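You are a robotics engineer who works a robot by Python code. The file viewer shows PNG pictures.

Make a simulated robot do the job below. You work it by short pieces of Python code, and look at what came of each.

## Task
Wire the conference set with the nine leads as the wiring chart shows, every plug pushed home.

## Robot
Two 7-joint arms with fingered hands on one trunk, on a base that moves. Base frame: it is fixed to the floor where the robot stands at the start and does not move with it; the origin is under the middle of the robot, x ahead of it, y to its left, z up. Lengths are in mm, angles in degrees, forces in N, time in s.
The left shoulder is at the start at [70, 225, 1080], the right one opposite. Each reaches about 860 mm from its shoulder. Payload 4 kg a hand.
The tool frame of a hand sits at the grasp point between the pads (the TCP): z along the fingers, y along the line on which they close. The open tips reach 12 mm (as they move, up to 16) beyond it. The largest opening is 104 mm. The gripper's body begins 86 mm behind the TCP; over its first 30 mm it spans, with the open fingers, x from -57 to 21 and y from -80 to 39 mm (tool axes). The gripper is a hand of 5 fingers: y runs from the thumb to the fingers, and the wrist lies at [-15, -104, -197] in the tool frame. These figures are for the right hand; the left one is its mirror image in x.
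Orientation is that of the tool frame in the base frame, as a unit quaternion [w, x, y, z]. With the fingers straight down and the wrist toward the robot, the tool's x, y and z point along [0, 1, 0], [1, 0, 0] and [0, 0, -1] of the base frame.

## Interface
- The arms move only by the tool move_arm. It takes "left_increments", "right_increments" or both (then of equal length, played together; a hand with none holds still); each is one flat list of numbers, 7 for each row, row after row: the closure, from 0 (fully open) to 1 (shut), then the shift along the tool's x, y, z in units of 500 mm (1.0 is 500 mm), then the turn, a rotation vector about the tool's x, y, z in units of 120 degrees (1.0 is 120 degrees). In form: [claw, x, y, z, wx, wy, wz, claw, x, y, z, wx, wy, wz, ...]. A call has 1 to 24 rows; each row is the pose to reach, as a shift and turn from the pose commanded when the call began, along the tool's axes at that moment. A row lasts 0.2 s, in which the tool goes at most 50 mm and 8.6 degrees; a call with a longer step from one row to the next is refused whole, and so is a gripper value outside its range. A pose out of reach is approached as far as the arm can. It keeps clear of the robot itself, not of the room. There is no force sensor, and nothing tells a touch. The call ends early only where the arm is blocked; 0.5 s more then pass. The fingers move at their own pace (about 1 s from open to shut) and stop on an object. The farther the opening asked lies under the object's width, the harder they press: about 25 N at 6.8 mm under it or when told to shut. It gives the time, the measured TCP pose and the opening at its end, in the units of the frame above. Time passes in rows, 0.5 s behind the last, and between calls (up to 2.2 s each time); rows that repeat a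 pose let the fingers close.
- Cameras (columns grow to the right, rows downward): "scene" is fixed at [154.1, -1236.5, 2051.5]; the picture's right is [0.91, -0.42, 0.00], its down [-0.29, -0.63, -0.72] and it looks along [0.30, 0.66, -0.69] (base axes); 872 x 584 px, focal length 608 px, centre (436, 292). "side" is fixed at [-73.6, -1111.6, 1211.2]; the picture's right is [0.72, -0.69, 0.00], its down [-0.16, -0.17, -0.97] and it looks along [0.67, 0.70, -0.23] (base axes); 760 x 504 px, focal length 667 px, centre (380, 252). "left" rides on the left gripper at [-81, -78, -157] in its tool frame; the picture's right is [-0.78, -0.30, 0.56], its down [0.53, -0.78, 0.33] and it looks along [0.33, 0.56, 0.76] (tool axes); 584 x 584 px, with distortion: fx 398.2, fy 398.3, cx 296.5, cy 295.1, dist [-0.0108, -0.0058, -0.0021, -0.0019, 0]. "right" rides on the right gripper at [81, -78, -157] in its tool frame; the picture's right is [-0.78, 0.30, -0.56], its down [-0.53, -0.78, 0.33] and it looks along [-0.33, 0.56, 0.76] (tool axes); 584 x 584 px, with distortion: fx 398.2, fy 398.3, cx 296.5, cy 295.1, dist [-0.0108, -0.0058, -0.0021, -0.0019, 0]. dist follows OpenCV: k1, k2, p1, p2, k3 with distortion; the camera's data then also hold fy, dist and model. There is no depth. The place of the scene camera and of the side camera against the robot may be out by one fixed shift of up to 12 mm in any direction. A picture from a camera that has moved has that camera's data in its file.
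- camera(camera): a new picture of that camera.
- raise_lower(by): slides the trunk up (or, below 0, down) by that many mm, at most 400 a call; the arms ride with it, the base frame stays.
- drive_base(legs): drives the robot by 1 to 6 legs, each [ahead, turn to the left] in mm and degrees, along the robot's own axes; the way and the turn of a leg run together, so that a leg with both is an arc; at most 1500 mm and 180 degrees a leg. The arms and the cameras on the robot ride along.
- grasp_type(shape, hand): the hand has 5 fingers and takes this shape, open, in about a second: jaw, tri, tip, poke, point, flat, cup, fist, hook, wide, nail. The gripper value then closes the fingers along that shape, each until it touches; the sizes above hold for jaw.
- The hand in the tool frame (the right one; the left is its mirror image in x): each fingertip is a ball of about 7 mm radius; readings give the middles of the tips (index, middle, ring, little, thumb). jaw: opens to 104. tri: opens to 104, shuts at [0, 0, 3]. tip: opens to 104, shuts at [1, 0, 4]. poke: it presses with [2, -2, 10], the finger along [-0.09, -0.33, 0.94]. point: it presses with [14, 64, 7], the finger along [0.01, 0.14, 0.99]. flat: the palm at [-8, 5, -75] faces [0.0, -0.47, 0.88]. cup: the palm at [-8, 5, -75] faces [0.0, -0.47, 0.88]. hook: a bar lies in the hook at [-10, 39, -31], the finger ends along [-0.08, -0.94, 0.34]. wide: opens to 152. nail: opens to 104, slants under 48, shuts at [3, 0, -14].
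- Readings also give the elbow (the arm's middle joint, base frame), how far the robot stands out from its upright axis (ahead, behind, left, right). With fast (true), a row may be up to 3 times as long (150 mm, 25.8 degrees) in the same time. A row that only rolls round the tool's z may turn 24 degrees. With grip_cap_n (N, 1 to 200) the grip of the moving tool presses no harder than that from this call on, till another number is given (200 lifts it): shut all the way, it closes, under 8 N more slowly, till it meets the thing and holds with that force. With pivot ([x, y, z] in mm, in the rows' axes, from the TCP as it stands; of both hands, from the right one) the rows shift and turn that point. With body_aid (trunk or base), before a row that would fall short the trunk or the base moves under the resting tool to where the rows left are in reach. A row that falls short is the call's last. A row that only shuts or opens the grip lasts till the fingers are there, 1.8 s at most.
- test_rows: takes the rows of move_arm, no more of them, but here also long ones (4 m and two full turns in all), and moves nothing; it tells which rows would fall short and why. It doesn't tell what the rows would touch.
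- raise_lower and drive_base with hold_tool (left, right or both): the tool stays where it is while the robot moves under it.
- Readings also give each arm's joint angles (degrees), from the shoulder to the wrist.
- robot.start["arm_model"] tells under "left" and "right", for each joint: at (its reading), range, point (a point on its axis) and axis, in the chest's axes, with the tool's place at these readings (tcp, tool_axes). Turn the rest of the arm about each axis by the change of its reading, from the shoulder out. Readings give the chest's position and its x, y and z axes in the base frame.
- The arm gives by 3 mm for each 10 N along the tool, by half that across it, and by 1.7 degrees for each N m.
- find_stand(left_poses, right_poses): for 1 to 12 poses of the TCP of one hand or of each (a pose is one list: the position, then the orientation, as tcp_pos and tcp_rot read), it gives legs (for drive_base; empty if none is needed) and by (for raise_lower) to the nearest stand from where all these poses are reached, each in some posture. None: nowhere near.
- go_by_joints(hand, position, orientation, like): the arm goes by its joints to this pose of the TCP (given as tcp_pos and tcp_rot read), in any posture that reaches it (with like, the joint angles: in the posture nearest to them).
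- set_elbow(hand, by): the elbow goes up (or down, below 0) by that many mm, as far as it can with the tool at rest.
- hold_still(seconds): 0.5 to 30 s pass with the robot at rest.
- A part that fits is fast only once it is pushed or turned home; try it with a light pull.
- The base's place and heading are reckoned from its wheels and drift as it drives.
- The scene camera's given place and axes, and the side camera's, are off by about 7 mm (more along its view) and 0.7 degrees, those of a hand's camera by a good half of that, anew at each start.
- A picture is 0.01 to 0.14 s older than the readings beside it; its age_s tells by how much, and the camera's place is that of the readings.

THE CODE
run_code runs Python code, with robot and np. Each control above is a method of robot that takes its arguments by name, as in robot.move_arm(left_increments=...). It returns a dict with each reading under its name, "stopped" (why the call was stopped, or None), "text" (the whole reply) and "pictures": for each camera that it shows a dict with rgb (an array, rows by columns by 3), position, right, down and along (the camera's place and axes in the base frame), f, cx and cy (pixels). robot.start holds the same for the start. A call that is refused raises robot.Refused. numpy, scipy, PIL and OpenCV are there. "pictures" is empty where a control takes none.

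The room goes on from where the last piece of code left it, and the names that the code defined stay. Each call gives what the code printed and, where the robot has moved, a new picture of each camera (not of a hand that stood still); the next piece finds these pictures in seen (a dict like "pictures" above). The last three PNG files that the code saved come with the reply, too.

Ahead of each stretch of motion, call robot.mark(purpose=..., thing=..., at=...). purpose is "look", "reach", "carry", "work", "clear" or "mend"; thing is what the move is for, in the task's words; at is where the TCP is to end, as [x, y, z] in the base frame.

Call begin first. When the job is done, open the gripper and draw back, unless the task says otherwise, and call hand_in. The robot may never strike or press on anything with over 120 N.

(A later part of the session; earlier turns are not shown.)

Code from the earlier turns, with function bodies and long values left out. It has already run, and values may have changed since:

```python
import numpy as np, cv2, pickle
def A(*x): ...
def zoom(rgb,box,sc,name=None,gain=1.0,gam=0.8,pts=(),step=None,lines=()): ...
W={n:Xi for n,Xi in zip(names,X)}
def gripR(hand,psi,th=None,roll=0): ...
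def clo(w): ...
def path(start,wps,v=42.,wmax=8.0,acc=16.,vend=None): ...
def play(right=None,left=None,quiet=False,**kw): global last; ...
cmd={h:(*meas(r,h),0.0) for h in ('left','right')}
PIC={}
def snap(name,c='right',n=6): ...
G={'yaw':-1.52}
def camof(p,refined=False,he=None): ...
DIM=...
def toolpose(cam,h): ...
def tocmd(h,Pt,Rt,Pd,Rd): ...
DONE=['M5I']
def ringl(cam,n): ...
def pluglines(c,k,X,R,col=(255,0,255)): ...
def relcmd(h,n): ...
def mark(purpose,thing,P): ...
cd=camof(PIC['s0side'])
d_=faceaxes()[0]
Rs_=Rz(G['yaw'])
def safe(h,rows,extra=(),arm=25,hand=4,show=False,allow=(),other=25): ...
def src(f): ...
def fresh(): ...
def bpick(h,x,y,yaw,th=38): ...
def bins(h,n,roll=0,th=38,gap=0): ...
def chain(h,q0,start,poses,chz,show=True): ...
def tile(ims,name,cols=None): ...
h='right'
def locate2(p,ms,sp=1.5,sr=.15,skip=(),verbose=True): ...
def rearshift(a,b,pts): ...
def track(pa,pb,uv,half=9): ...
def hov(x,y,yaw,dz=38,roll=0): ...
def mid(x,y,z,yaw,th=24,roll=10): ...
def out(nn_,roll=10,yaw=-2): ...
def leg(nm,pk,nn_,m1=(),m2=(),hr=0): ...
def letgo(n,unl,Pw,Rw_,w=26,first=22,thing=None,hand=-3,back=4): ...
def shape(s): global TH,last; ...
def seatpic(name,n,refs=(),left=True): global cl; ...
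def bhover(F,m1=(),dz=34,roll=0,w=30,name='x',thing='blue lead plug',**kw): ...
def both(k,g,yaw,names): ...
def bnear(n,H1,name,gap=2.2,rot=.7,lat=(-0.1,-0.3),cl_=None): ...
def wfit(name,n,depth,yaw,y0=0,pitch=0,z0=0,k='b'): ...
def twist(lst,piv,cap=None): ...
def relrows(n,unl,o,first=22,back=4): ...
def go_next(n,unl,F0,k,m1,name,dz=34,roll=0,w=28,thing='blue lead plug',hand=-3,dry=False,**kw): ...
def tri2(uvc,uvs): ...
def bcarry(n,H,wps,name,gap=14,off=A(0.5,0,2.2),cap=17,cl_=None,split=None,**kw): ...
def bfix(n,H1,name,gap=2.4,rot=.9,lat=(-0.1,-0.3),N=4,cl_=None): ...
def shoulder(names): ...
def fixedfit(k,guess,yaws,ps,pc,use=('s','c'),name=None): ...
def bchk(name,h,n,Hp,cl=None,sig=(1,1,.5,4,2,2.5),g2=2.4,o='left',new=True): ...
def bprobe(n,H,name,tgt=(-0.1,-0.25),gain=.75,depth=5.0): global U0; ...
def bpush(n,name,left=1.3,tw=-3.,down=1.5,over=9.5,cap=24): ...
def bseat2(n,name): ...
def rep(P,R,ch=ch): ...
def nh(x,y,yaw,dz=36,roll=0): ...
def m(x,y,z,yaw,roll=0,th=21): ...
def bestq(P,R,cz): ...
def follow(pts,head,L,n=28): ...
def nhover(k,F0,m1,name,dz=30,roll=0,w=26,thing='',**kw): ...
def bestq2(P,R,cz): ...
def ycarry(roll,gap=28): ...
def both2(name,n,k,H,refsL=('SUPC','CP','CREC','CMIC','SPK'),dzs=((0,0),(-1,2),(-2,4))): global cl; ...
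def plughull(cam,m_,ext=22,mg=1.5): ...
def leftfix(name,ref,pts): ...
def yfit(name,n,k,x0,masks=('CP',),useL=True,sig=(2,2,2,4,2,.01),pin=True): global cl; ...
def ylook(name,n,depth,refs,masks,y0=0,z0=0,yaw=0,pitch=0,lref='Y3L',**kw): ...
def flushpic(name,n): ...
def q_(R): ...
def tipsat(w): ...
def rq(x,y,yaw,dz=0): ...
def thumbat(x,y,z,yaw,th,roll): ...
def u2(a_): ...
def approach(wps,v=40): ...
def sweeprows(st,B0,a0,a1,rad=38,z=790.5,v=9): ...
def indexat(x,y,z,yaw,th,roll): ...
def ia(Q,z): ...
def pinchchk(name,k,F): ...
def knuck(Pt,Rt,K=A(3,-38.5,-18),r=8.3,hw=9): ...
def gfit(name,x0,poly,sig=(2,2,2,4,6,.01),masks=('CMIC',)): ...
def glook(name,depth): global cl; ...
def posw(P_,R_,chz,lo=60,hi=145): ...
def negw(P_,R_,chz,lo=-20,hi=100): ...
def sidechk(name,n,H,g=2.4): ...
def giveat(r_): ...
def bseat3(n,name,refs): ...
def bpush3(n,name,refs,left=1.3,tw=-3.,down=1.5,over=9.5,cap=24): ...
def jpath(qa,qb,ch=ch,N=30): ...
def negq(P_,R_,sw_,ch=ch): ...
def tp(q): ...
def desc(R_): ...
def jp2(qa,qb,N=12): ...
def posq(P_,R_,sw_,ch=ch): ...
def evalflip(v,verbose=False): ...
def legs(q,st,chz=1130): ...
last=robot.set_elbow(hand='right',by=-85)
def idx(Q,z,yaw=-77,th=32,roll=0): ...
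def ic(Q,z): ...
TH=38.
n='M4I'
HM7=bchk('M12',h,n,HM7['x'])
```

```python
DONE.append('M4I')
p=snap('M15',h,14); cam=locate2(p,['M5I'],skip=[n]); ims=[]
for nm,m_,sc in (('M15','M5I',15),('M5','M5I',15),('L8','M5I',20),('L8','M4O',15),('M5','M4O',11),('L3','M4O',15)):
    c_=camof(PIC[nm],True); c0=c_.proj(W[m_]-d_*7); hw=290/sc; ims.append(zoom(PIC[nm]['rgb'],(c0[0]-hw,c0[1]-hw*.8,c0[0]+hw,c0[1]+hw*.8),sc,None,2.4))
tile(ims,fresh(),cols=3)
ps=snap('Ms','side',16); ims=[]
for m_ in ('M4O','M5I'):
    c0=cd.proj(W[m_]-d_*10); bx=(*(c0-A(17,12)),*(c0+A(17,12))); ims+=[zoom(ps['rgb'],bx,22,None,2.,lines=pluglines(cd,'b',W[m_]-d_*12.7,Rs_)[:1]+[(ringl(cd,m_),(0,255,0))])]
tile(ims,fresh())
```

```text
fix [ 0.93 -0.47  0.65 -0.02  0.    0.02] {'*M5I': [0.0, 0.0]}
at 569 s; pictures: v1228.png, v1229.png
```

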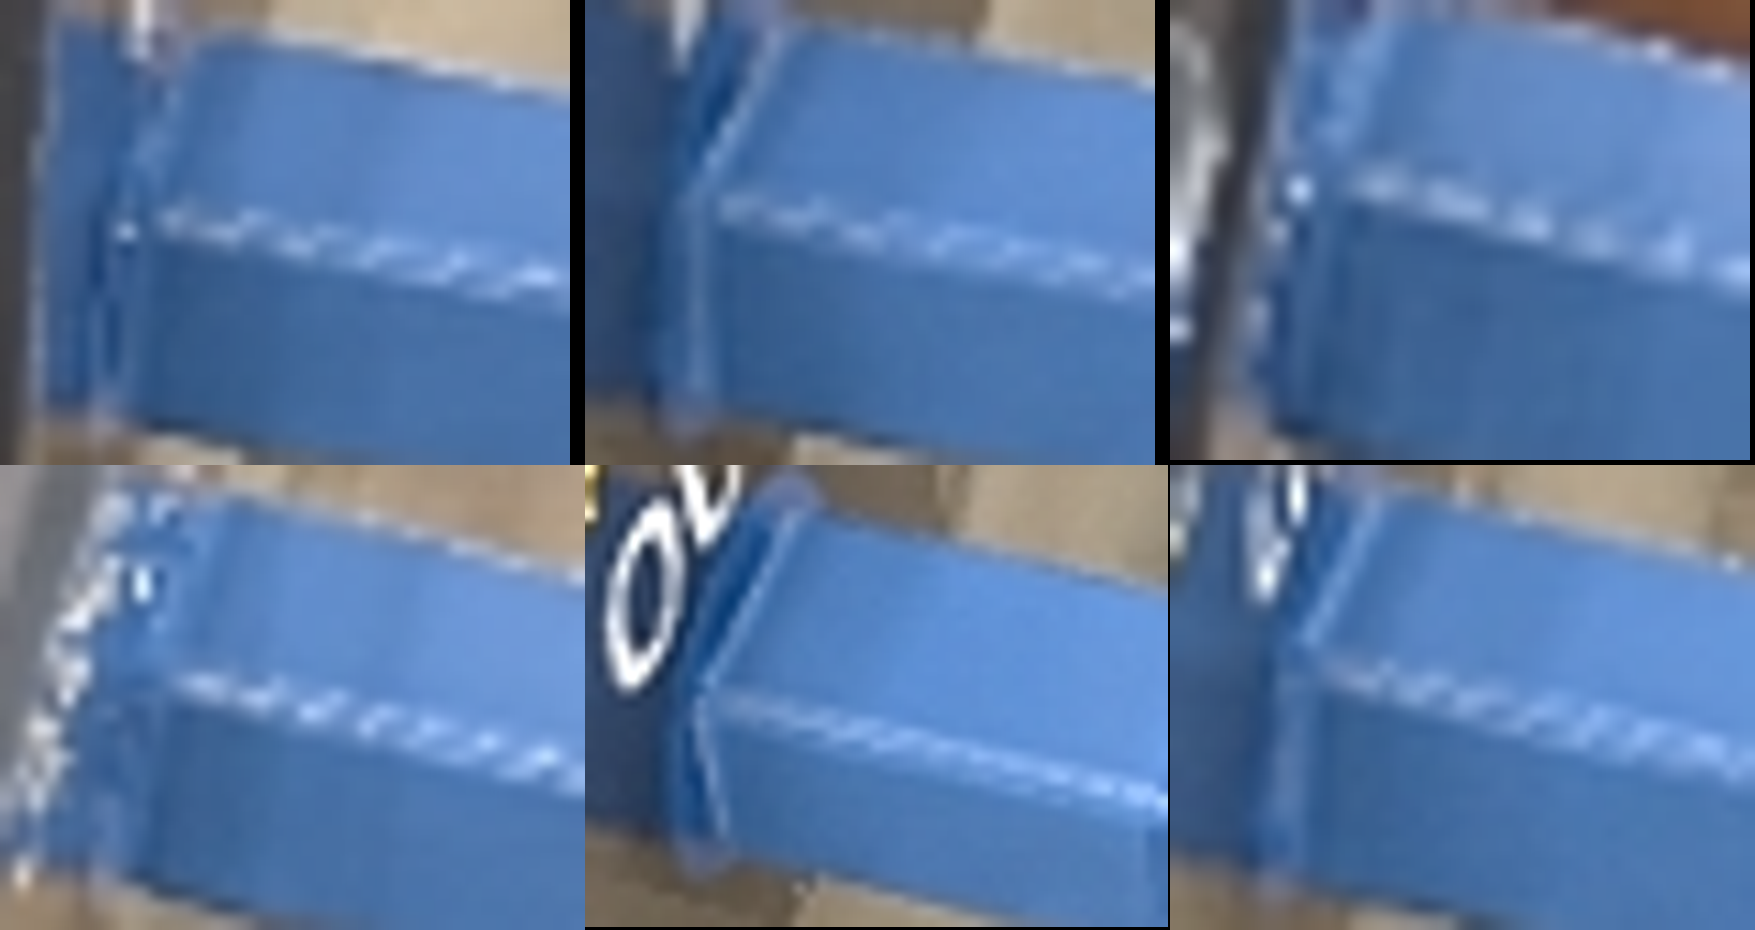

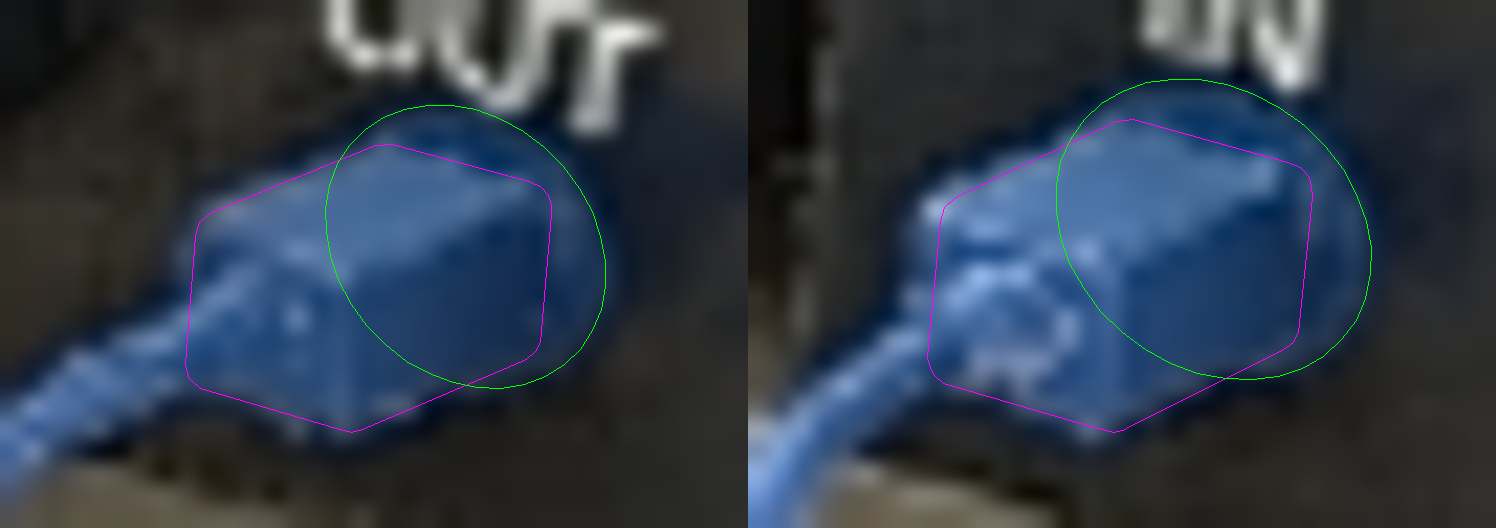

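```python
o=clo(28); pre,st,w1=relrows('M4I',(-14.4,.8,4.9),o)
X5=W['M5I']+Rs_@A(-13.2,0,0); R5=gripR(h,G['yaw'],TH); P5=X5+Rs_@A(-4.0,-1.2,4.5); H5=P5+Rs_@A(-12,0,24)
body=path(st,[w1,(W['M4O']+A(-40,-10,42),gripR(h,-3,TH),o),(H5,R5,o)],v=34,acc=13)
if safe(h,pre+body,extra=[(P5,R5,o),(P5+d_*8,R5,o)],hand=-4):
    mark('reach','plug in MIC 5 IN, after letting go of the plug in MIC 4 IN',H5); play(right=pre+body)
    n='M5I'; p=snap('P1',h,6); cam=locate2(p,['M4O','M4I'],skip=[n]); Pt,Rt=toolpose(cam,h); print(Rs_.T@(Pt-cmd[h][0]),list(p['rings']))
    F5_=wfit('P1',n,12.0,0,0); c=cam.proj(F5_['X'])
    tile([zoom(p['rgb'],(*(c-A(50,36)),*(c+A(50,36))),8,None,2.,lines=pluglines(cam,'b',F5_['X'],F5_['R'])[:1]+[(ringl(cam,n),(0,255,0))])],fresh())
```

```text
11 rows; err 0.0 margin 31 end 58 step 7 q [ 21.  63.  -5.  73.  26. -60.  99.] elbow [ 399. -517.  994.] {('mics', 'hand'): -1, ('plinth', 'hand'): 16, ('gooseneck', 'hand'): 35} other None | every row is in reach 
r t572.5 [ 824.9 -710.2  883.1] err [-0.78 -0.17 -0.49] [0.19 0.08 0.36] w 27.1 q [ 20.  63.  -5.  74.  26. -60.  99.] el [ 398. -522.  994.] cz 1126.8
  fix [ 0.1  -0.27  0.21 -0.   -0.   -0.  ] {'M5O': [0.0, 0.0]}
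[-1.18 -0.47 -1.48] ['M5O']
(array([11.84, -0.42,  0.02]), array([-1.58,  0.03,  0.26])) centre [-13.35   0.27   0.  ] mad 0.03
at 573 s; pictures: scene, right, side, v1230.png
```

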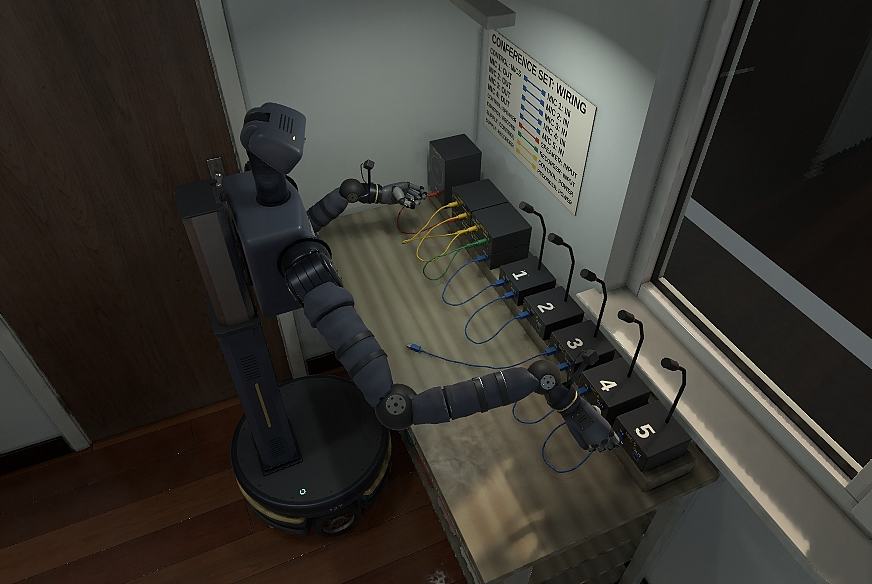

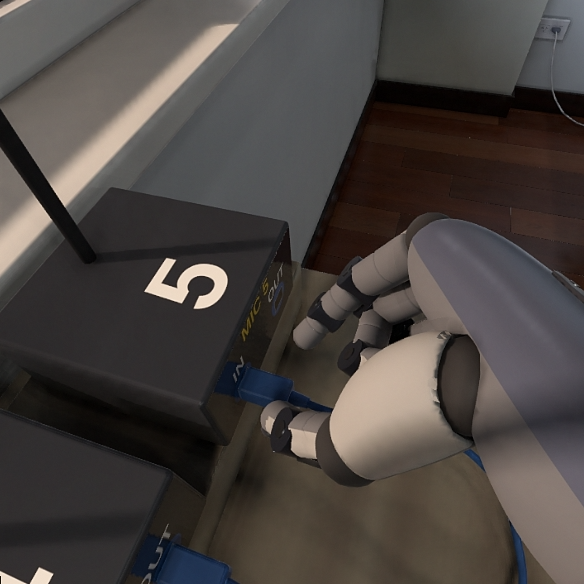

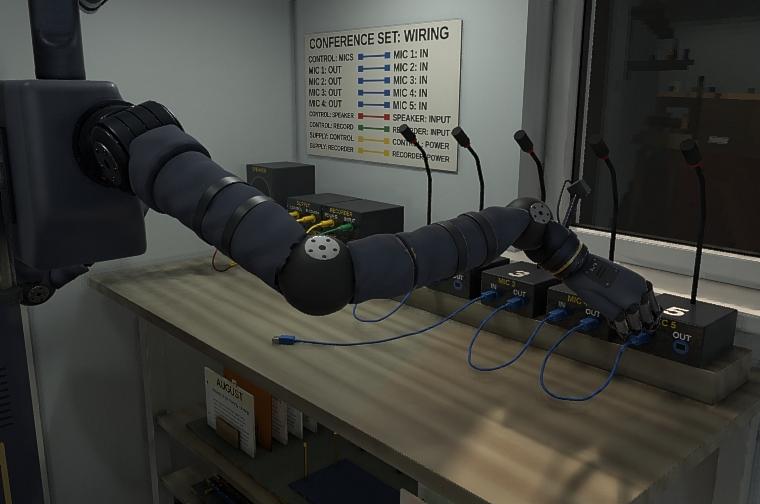

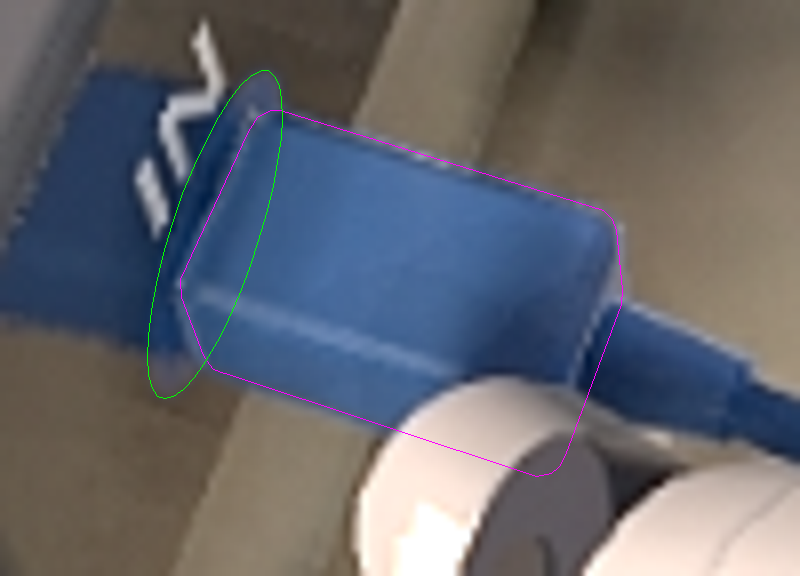

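```python
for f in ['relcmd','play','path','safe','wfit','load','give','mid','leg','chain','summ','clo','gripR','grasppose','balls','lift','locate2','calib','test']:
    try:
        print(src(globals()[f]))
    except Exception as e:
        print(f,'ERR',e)
print(Pt,Rt,F5_['x'] if isinstance(F5_,dict) else F5_)
print({k:np.round(v,1) for k,v in W.items()})
p=PIC['P1']; from PIL import Image
Image.fromarray(p['rgb']).save(fresh())
```

```text
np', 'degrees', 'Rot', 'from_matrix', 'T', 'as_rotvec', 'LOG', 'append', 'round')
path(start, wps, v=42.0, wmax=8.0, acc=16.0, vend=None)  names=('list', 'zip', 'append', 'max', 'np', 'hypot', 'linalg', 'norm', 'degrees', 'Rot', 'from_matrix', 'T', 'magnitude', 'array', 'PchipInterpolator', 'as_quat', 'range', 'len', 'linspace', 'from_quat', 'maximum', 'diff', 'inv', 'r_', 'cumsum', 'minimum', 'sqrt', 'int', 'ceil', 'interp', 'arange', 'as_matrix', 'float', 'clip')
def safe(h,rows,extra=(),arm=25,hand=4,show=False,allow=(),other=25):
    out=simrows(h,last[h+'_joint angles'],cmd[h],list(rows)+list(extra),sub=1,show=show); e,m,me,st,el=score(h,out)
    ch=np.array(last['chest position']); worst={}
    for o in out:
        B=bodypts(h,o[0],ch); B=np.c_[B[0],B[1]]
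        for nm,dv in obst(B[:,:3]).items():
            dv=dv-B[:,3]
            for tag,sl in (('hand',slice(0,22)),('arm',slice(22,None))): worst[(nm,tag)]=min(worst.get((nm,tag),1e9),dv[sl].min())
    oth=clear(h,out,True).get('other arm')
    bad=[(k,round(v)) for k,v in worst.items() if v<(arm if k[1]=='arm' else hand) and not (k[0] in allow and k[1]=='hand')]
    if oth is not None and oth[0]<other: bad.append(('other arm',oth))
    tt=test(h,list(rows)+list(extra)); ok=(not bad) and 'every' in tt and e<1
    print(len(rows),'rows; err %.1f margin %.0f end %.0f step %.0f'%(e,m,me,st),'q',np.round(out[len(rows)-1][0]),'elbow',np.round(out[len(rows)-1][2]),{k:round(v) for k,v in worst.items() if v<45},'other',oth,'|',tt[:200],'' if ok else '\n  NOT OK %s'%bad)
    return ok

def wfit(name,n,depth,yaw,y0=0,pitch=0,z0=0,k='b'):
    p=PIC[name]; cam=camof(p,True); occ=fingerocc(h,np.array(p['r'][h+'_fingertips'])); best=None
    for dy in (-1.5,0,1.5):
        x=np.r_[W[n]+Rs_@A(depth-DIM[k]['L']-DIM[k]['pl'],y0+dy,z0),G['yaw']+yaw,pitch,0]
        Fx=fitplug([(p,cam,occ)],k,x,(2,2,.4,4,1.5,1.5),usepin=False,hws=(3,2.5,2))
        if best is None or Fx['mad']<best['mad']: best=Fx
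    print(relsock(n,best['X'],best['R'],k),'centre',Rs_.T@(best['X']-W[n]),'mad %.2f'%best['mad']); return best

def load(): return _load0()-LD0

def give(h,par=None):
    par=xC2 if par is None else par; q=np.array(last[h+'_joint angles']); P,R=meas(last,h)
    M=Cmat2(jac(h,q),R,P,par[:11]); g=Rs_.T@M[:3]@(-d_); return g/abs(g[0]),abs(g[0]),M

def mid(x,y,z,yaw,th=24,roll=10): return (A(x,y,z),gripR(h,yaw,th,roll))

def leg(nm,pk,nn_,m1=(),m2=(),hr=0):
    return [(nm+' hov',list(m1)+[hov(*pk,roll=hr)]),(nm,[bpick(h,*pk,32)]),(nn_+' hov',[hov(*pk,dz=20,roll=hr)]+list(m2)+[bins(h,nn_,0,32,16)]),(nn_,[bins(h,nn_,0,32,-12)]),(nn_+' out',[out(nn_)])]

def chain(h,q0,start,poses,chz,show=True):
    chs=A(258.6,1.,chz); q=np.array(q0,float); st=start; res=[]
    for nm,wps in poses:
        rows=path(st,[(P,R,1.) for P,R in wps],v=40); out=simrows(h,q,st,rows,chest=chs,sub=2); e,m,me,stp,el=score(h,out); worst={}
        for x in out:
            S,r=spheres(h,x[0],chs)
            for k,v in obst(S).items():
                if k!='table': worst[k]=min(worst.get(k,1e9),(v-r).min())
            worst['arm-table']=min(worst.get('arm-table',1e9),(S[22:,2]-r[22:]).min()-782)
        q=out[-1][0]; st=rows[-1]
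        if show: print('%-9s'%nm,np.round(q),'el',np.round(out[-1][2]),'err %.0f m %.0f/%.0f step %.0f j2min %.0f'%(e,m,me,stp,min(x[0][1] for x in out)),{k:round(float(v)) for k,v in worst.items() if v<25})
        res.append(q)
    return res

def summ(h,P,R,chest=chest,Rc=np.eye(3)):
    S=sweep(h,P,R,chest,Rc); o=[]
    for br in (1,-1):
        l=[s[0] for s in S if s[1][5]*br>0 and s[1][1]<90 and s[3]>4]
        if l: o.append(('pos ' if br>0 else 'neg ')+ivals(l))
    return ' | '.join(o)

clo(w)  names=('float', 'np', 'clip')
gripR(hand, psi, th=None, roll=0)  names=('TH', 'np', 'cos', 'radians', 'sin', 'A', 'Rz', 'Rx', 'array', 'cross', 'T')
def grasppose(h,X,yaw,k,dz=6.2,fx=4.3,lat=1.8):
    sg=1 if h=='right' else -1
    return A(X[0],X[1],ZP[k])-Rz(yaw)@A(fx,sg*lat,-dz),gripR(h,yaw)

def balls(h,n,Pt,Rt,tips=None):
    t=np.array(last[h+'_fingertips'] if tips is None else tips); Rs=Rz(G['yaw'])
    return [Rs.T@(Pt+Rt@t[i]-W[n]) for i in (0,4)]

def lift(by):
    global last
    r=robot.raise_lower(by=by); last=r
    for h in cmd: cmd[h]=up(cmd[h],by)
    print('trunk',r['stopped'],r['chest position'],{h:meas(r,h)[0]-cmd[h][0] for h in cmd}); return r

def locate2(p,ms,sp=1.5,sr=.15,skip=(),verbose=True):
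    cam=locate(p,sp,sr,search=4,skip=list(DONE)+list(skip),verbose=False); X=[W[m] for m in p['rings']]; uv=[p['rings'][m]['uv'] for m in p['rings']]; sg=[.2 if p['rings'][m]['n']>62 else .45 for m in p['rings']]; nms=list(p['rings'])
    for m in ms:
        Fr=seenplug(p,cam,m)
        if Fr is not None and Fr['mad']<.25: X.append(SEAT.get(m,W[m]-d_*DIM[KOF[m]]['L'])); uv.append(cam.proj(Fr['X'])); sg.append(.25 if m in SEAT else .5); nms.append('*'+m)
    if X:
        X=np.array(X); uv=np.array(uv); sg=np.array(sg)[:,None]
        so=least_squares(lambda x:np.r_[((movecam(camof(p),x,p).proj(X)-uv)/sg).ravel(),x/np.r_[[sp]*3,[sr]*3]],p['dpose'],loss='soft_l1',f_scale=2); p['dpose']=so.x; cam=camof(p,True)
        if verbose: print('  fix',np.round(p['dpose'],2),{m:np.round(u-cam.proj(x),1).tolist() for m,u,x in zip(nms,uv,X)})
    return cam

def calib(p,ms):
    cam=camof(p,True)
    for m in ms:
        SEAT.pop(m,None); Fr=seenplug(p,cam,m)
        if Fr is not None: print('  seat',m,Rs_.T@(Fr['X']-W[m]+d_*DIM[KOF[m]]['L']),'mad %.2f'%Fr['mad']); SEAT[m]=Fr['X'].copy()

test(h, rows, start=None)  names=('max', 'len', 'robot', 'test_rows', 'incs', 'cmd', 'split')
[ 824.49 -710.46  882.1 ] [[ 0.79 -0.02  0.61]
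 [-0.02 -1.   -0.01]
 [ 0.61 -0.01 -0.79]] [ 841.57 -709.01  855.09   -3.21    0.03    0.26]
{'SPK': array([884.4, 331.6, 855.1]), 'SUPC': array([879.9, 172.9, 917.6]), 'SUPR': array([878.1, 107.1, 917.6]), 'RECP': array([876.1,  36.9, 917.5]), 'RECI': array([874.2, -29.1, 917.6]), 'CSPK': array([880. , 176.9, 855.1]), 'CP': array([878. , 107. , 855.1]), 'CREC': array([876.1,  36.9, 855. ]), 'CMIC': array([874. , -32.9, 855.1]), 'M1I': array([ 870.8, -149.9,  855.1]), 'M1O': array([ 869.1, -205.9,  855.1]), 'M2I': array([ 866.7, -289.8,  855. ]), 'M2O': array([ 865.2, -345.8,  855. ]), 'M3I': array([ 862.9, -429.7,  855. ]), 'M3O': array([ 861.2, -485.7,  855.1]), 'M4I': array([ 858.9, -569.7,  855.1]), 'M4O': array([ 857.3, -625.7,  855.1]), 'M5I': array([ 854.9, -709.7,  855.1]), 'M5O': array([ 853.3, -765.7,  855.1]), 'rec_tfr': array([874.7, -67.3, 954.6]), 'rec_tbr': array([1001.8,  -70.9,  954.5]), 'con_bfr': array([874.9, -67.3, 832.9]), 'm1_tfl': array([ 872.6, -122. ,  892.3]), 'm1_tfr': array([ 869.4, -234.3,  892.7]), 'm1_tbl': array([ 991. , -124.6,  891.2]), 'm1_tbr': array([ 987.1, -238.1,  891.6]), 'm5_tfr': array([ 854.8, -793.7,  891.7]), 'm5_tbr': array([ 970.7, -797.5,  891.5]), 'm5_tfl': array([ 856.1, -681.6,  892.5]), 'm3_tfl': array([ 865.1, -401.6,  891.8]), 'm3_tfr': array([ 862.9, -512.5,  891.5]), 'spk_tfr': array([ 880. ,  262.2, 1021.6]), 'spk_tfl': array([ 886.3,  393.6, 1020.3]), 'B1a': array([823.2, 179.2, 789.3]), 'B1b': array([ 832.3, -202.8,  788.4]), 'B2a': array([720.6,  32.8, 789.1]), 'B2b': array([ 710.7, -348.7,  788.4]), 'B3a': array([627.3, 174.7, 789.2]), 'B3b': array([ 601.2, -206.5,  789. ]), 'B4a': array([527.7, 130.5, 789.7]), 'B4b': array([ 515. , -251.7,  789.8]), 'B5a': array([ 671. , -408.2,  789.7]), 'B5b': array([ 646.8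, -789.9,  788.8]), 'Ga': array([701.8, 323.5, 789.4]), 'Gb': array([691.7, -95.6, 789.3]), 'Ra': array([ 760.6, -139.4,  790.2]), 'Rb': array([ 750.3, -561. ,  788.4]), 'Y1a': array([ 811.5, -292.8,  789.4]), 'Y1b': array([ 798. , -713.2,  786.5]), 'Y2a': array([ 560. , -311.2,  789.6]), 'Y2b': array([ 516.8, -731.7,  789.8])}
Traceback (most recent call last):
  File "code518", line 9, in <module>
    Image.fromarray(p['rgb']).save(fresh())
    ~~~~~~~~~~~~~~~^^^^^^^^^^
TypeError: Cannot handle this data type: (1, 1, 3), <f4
at 573 s; pictures: none, as the robot has not moved
```

```python
Image.fromarray(np.clip(PIC['P1']['rgb'],0,255).astype('uint8')).resize((876,876),Image.LANCZOS).save(fresh())
Pc,Rc,_=tocmd(h,Pt,Rt,P5,R5)
print(Pc, Rs_.T@(Pc-W[n]), Rs_.T@(P5-W[n]), Rs_.T@(F5_['X']-W[n]))
print(last['right_fingertips'])
print(DIM['b'])
import inspect
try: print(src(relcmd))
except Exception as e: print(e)
print(relcmd(h,n))
```

```text
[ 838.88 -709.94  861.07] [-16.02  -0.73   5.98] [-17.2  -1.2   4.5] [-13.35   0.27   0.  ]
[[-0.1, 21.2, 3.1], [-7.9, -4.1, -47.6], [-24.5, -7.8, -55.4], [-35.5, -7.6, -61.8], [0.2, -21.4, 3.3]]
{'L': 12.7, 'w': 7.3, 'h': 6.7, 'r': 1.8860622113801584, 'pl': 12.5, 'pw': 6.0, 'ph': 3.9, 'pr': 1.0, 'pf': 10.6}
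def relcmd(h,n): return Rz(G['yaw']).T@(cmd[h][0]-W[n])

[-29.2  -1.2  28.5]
at 573 s; pictures: v1231.png
```

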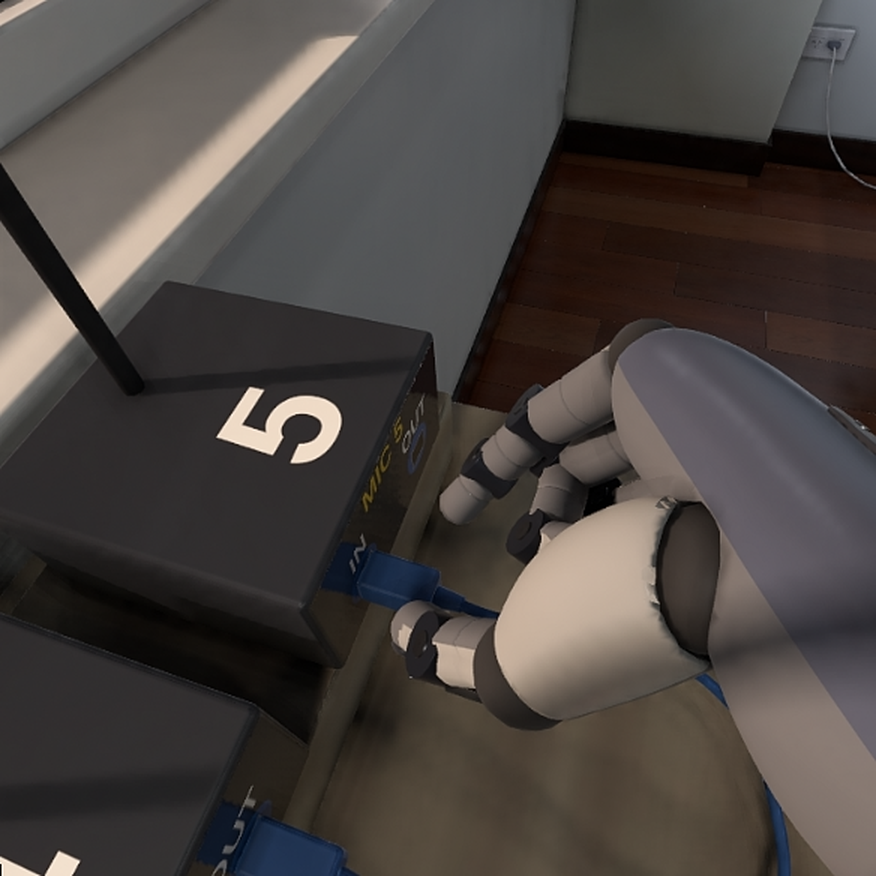

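```python
o=clo(24); u=cmd[h][0]-Pc
rows=path((cmd[h][0],cmd[h][1],o),[(Pc+A(u[0]*.25,u[1]*.25,u[2]*.42),Rc,o),(Pc,Rc,o)],v=24,acc=10,vend=4)
if safe(h,rows,hand=-3):
    mark('reach','blue lead plug in MIC 5 IN',Pc)
    r=play(right=rows+[(Pc,Rc,1.0)],grip_cap_n=18)
    U0=relcmd(h,n)+A(.65,0,0)
    cam,Pt,Rt=bseat3(n,'P2',['M4O'])
    print(Rs_.T@(Pt-W[n]), last['right_opening'] if 'right_opening' in last else [k for k in last if 'open' in k])
```

```text
4 rows; err 0.0 margin 55 end 58 step 2 q [ 23.  60.  -7.  70.  22. -57. 100.] elbow [ 413. -508.  982.] {('mics', 'hand'): 6, ('plinth', 'hand'): 21, ('gooseneck', 'hand'): 43} other None | every row is in reach 
r t574.7 [ 838.9 -710.9  861.4] err [ 0.02 -0.96  0.33] [-0.12  0.12  0.1 ] w 10.1 q [ 24.  60.  -7.  70.  22. -58. 100.] el [ 413. -507.  979.] cz 1126.8
  fix [-0.33 -1.    0.66 -0.01 -0.   -0.01] {'M5O': [-0.0, 0.1]}
  true-cmd [-0.88  0.03 -0.21] cmd [-16.02  -0.73   5.98] U0 [-15.37  -0.73   5.98] load [-2.3   0.62  0.54] pinch [-14.    -0.68   2.89] [1.4, 11.8, 4.8] [-0.4, -11.9, 3.3]
(array([11.47,  0.54,  0.3 ]), array([ 1.21,  0.53, -0.18])) centre [-13.73   0.01   0.07] mad 0.11
[-16.9   -0.71   5.77] []
at 575 s; pictures: scene, right, side, v1232.png
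```

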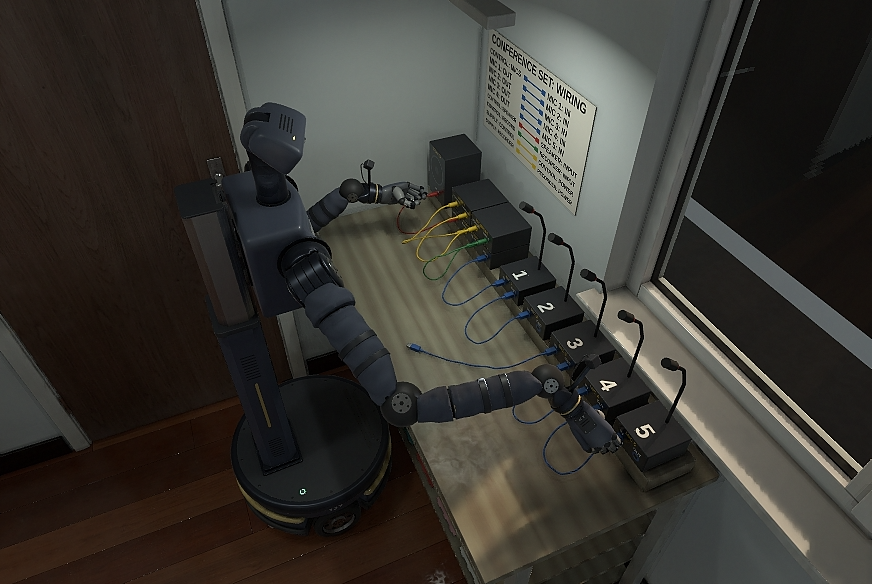

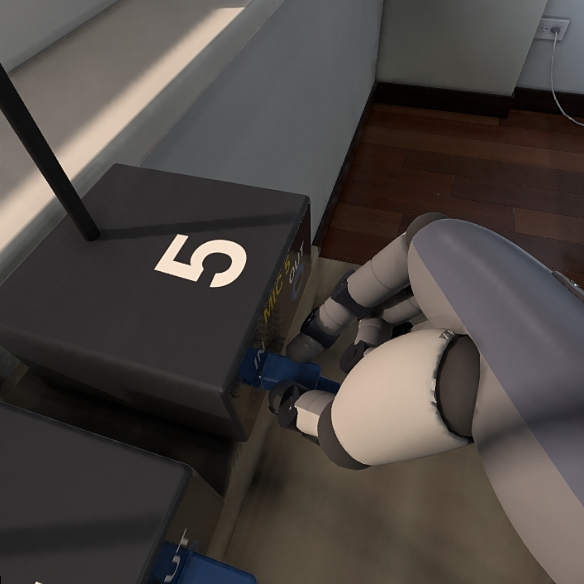

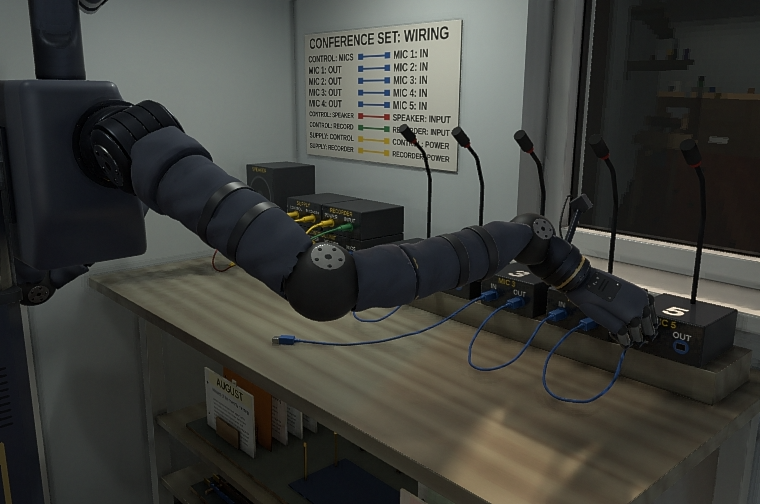

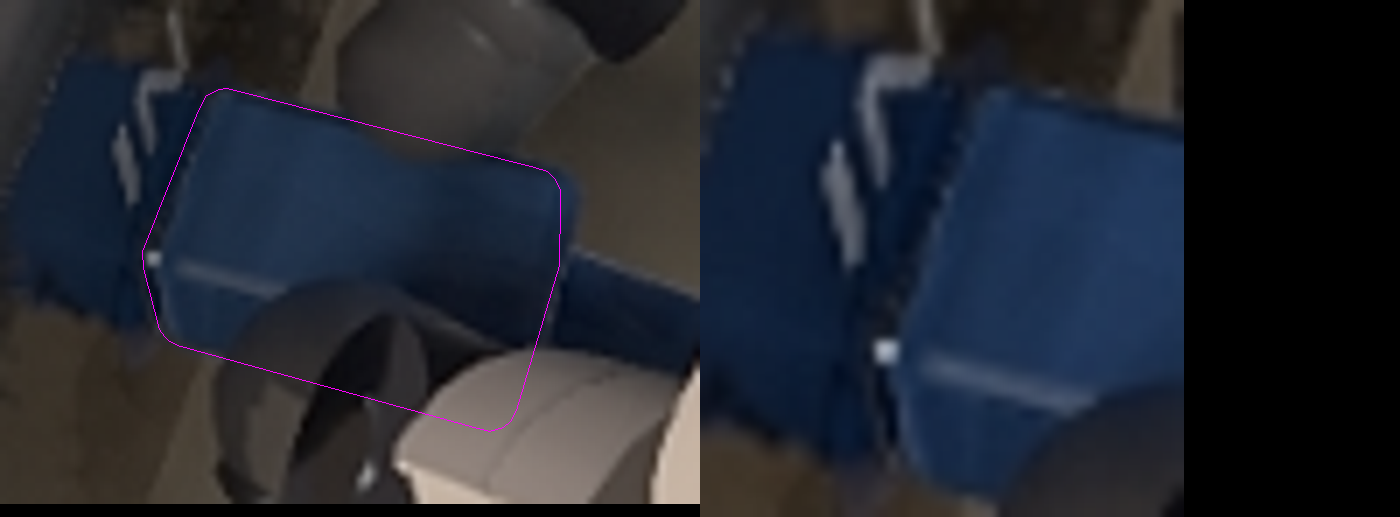

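```python
U0=relcmd(h,n)+A(1.0,0,0)
mark('work','blue lead plug into MIC 5 IN',cmd[h][0]+d_*2)
cam,Pt,Rt=bpush3(n,'P3',['M4O'],left=1.6,tw=-2.5,down=.6,over=8.2)
print(Rs_.T@(Pt-W[n]))
```

```text
r t576.5 [ 841.2 -710.   861.1] err [-6.92 -1.49  0.63] [-0.07  0.33 -0.3 ] w 8.2 q [ 27.  58.  -9.  68.  19. -60. 101.] el [ 424. -506.  977.] cz 1127.6
  fix [-0.78 -0.54  0.25 -0.   -0.   -0.01] {'M5O': [-0.0, 0.0]}
  true-cmd [-7.6  -1.43  1.7 ] cmd [-6.81  0.95  5.38] U0 [-15.02  -0.73   5.98] load [ -4.59 -13.7   -4.62] pinch [-12.79  -1.03   4.06] [1.4, 11.8, 4.8] [-2.5, -10.9, 2.0]
(array([11.94,  0.71, -0.03]), array([ 3.38, -0.28, -0.21])) centre [-13.22  -0.77   0.09] mad 0.08
[-14.41  -0.48   7.08]
at 576 s; pictures: scene, side, v1233.png
```

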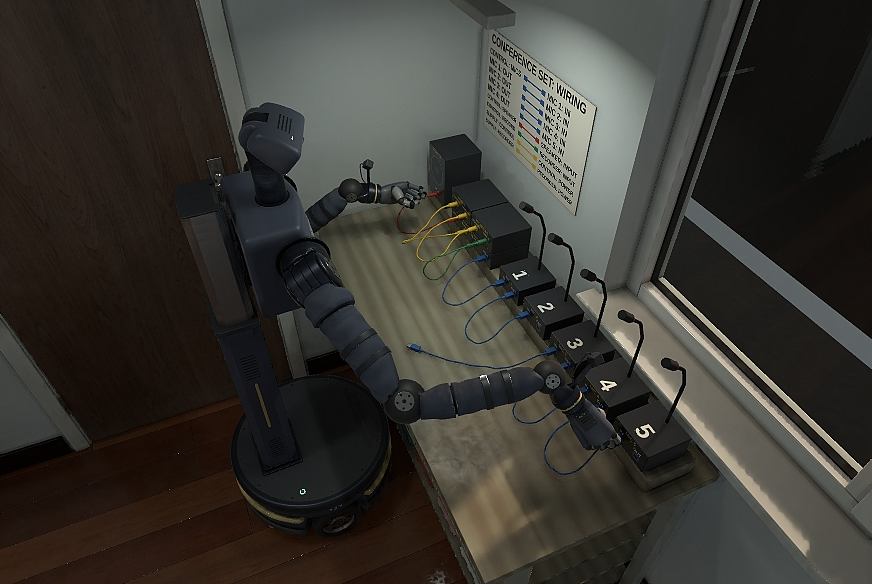

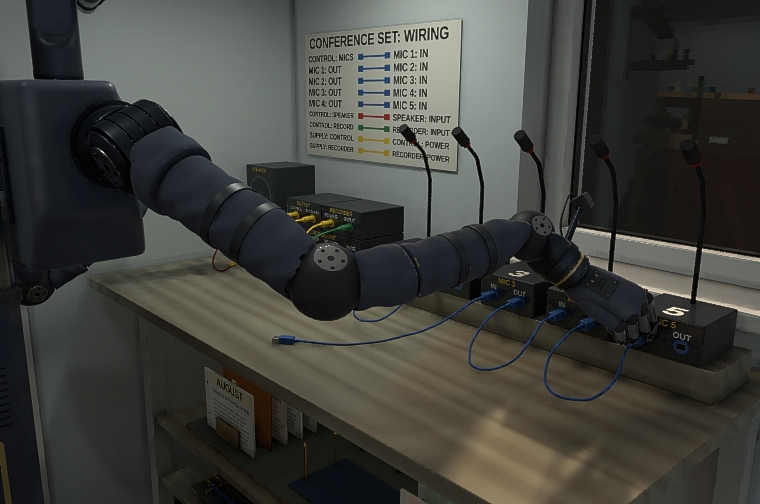

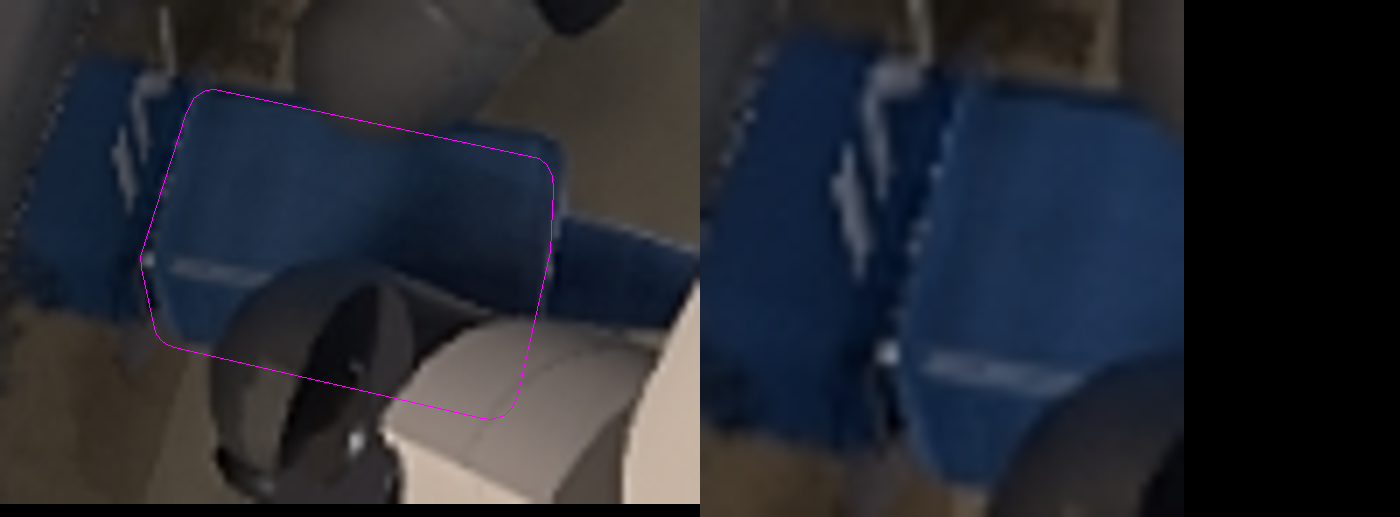

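```python
twist([(0.2,1.0,0,-1.0),(0.7,1.9,-.2,-2.2),(1.2,2.1,-.3,-2.6)],cmd[h][0]+d_*2,cap=25)
cam,Pt,Rt=bseat3(n,'P4',['M4O'])
print(Rs_.T@(Pt-W[n]))
```

```text
r t577.3 [ 841.6 -708.7  861.9] err [-7.79 -2.34  1.73] [-0.32  0.41 -0.46] w 8.3 q [ 28.  57.  -9.  69.  16. -63. 104.] el [ 432. -496.  976.] cz 1127.6
  true-cmd [-8.1  -3.07  2.31] cmd [-5.61  3.14  5.08] U0 [-15.02  -0.73   5.98] load [ -4.02 -13.71  -0.03] pinch [-12.12  -0.58   4.38] [1.4, 11.8, 4.8] [-2.5, -10.9, 2.0]
(array([12.55, -0.45,  0.18]), array([0.74, 0.27, 0.13])) centre [-12.64  -0.77   0.06] mad 0.05
[-13.71   0.07   7.4 ]
at 577 s; pictures: scene, side, v1234.png
```

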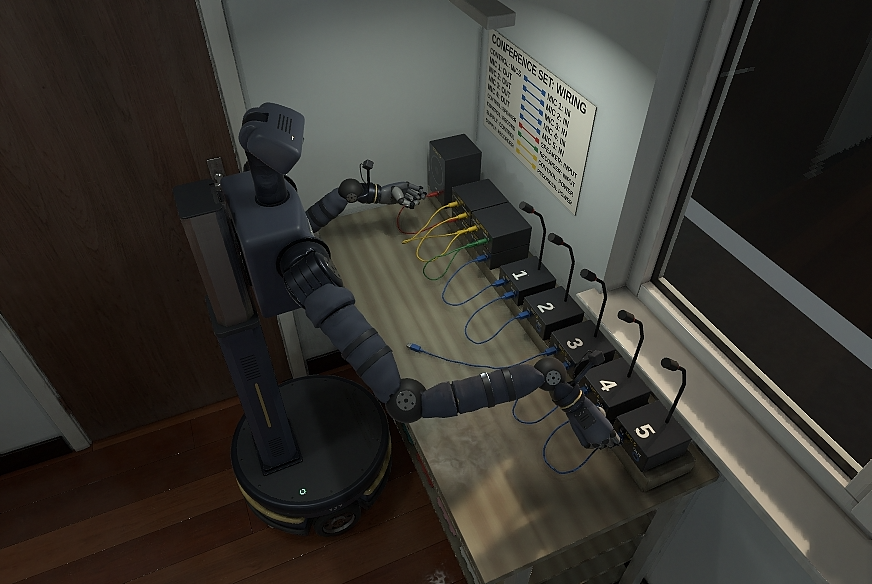

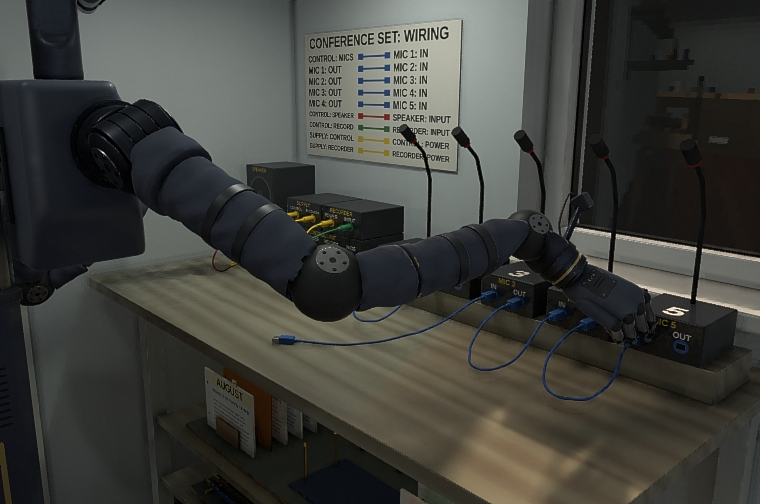

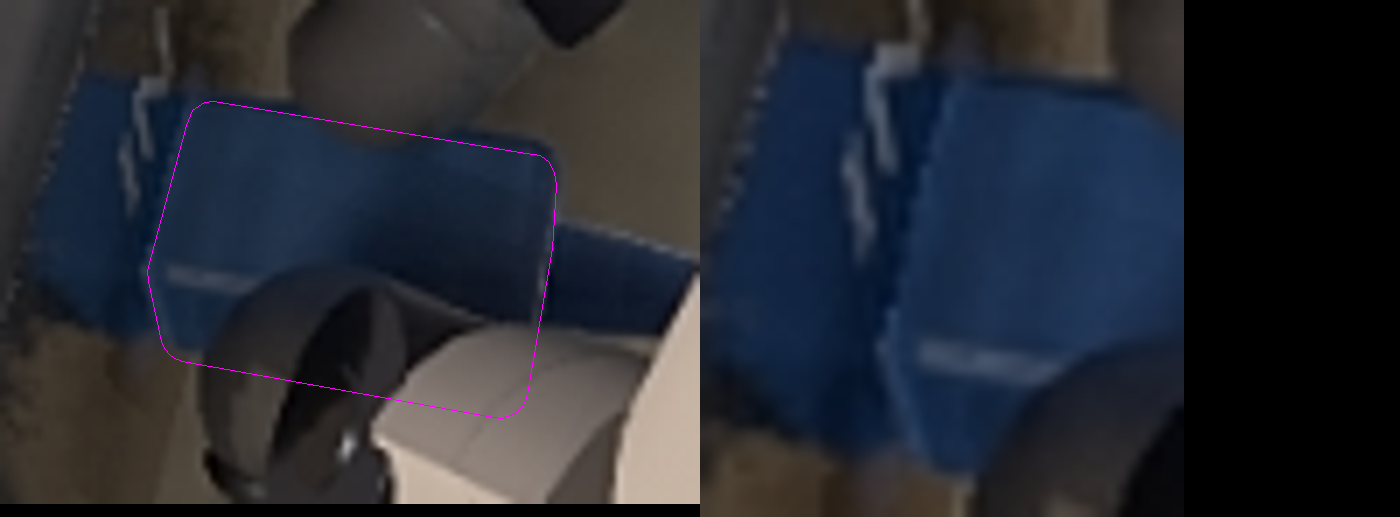

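```python
ps=snap('S9','side',5); pc=snap('C9','scene',5)
FB=fixedfit('b',(562.7,-218.4),(128,135,142),ps,pc)
q=last['right_joint angles']; chz=last['chest position'][2]
def legx(pk,nn_,m1,m2,th,hr=0):
    P,R=bpick(h,*pk,th)
    return [('hov',list(m1)+[(P+A(0,0,36),gripR(h,pk[2],th,hr))]),('pick',[(P,R)]),(nn_+' hov',[(P+A(0,0,18),R)]+list(m2)+[bins(h,nn_,0,th,14)]),(nn_,[bins(h,nn_,0,th,-12)])]
pk=(562.7,-218.4,135)
w1=(W[n]+Rs_@A(-32,0,25),cmd[h][1])
for th in (32,38):
  for dzc in (0,):
    print('th',th)
    chain(h,q,cmd[h],legx(pk,'M2O',[w1,mid(760,-610,905,15,32,3),mid(680,-440,900,55,30,5),mid(600,-290,870,110,32,5)],[mid(610,-265,850,110,30,5),mid(700,-340,885,45,30,5)],th),chz+dzc)
```

```text
[ 563.7 -218.   788.5  127.2] mad 0.11
   [ 563.7 -217.9  788.5  130.3] mad 0.12
   [ 563.7 -217.8  788.5  132.4] mad 0.12
th 32
hov       [-20.  64.   5. 127. 100. -64. -12.] el [ 299. -521.  985.] err 0 m 16/17 step 12 j2min 56 {'mics': 1, 'plinth': 23}
pick      [-19.  61.   0. 124.  97. -62. -16.] el [ 295. -512.  970.] err 0 m 18/20 step 3 j2min 61 {}
M2O hov   [  30.   36.  -30.  111.   -2. -112.  121.] el [ 480. -411.  901.] err 0 m 3/3 step 12 j2min 36 {}
M2O       [  33.   34.  -31.  106.   -2. -109.  120.] el [ 496. -402.  905.] err 0 m 4/6 step 3 j2min 34 {'mics': 8, 'plinth': 22}
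th 38
hov       [-17.  63.   3. 123. 105. -66. -14.] el [ 303. -517.  978.] err 0 m 17/21 step 12 j2min 56 {'mics': 1, 'plinth': 24}
pick      [-17.  60.  -1. 119. 102. -65. -18.] el [ 300. -508.  962.] err 0 m 22/25 step 2 j2min 60 {}
M2O hov   [  26.   36.  -28.  114.   -6. -107.  124.] el [ 463. -411.  891.] err 0 m 7/8 step 11 j2min 36 {}
M2O       [  29.   34.  -29.  108.   -6. -105.  123.] el [ 480. -402.  894.] err 0 m 8/10 step 3 j2min 34 {'mics': 8, 'plinth': 22}
at 577 s; pictures: v1235.png
```

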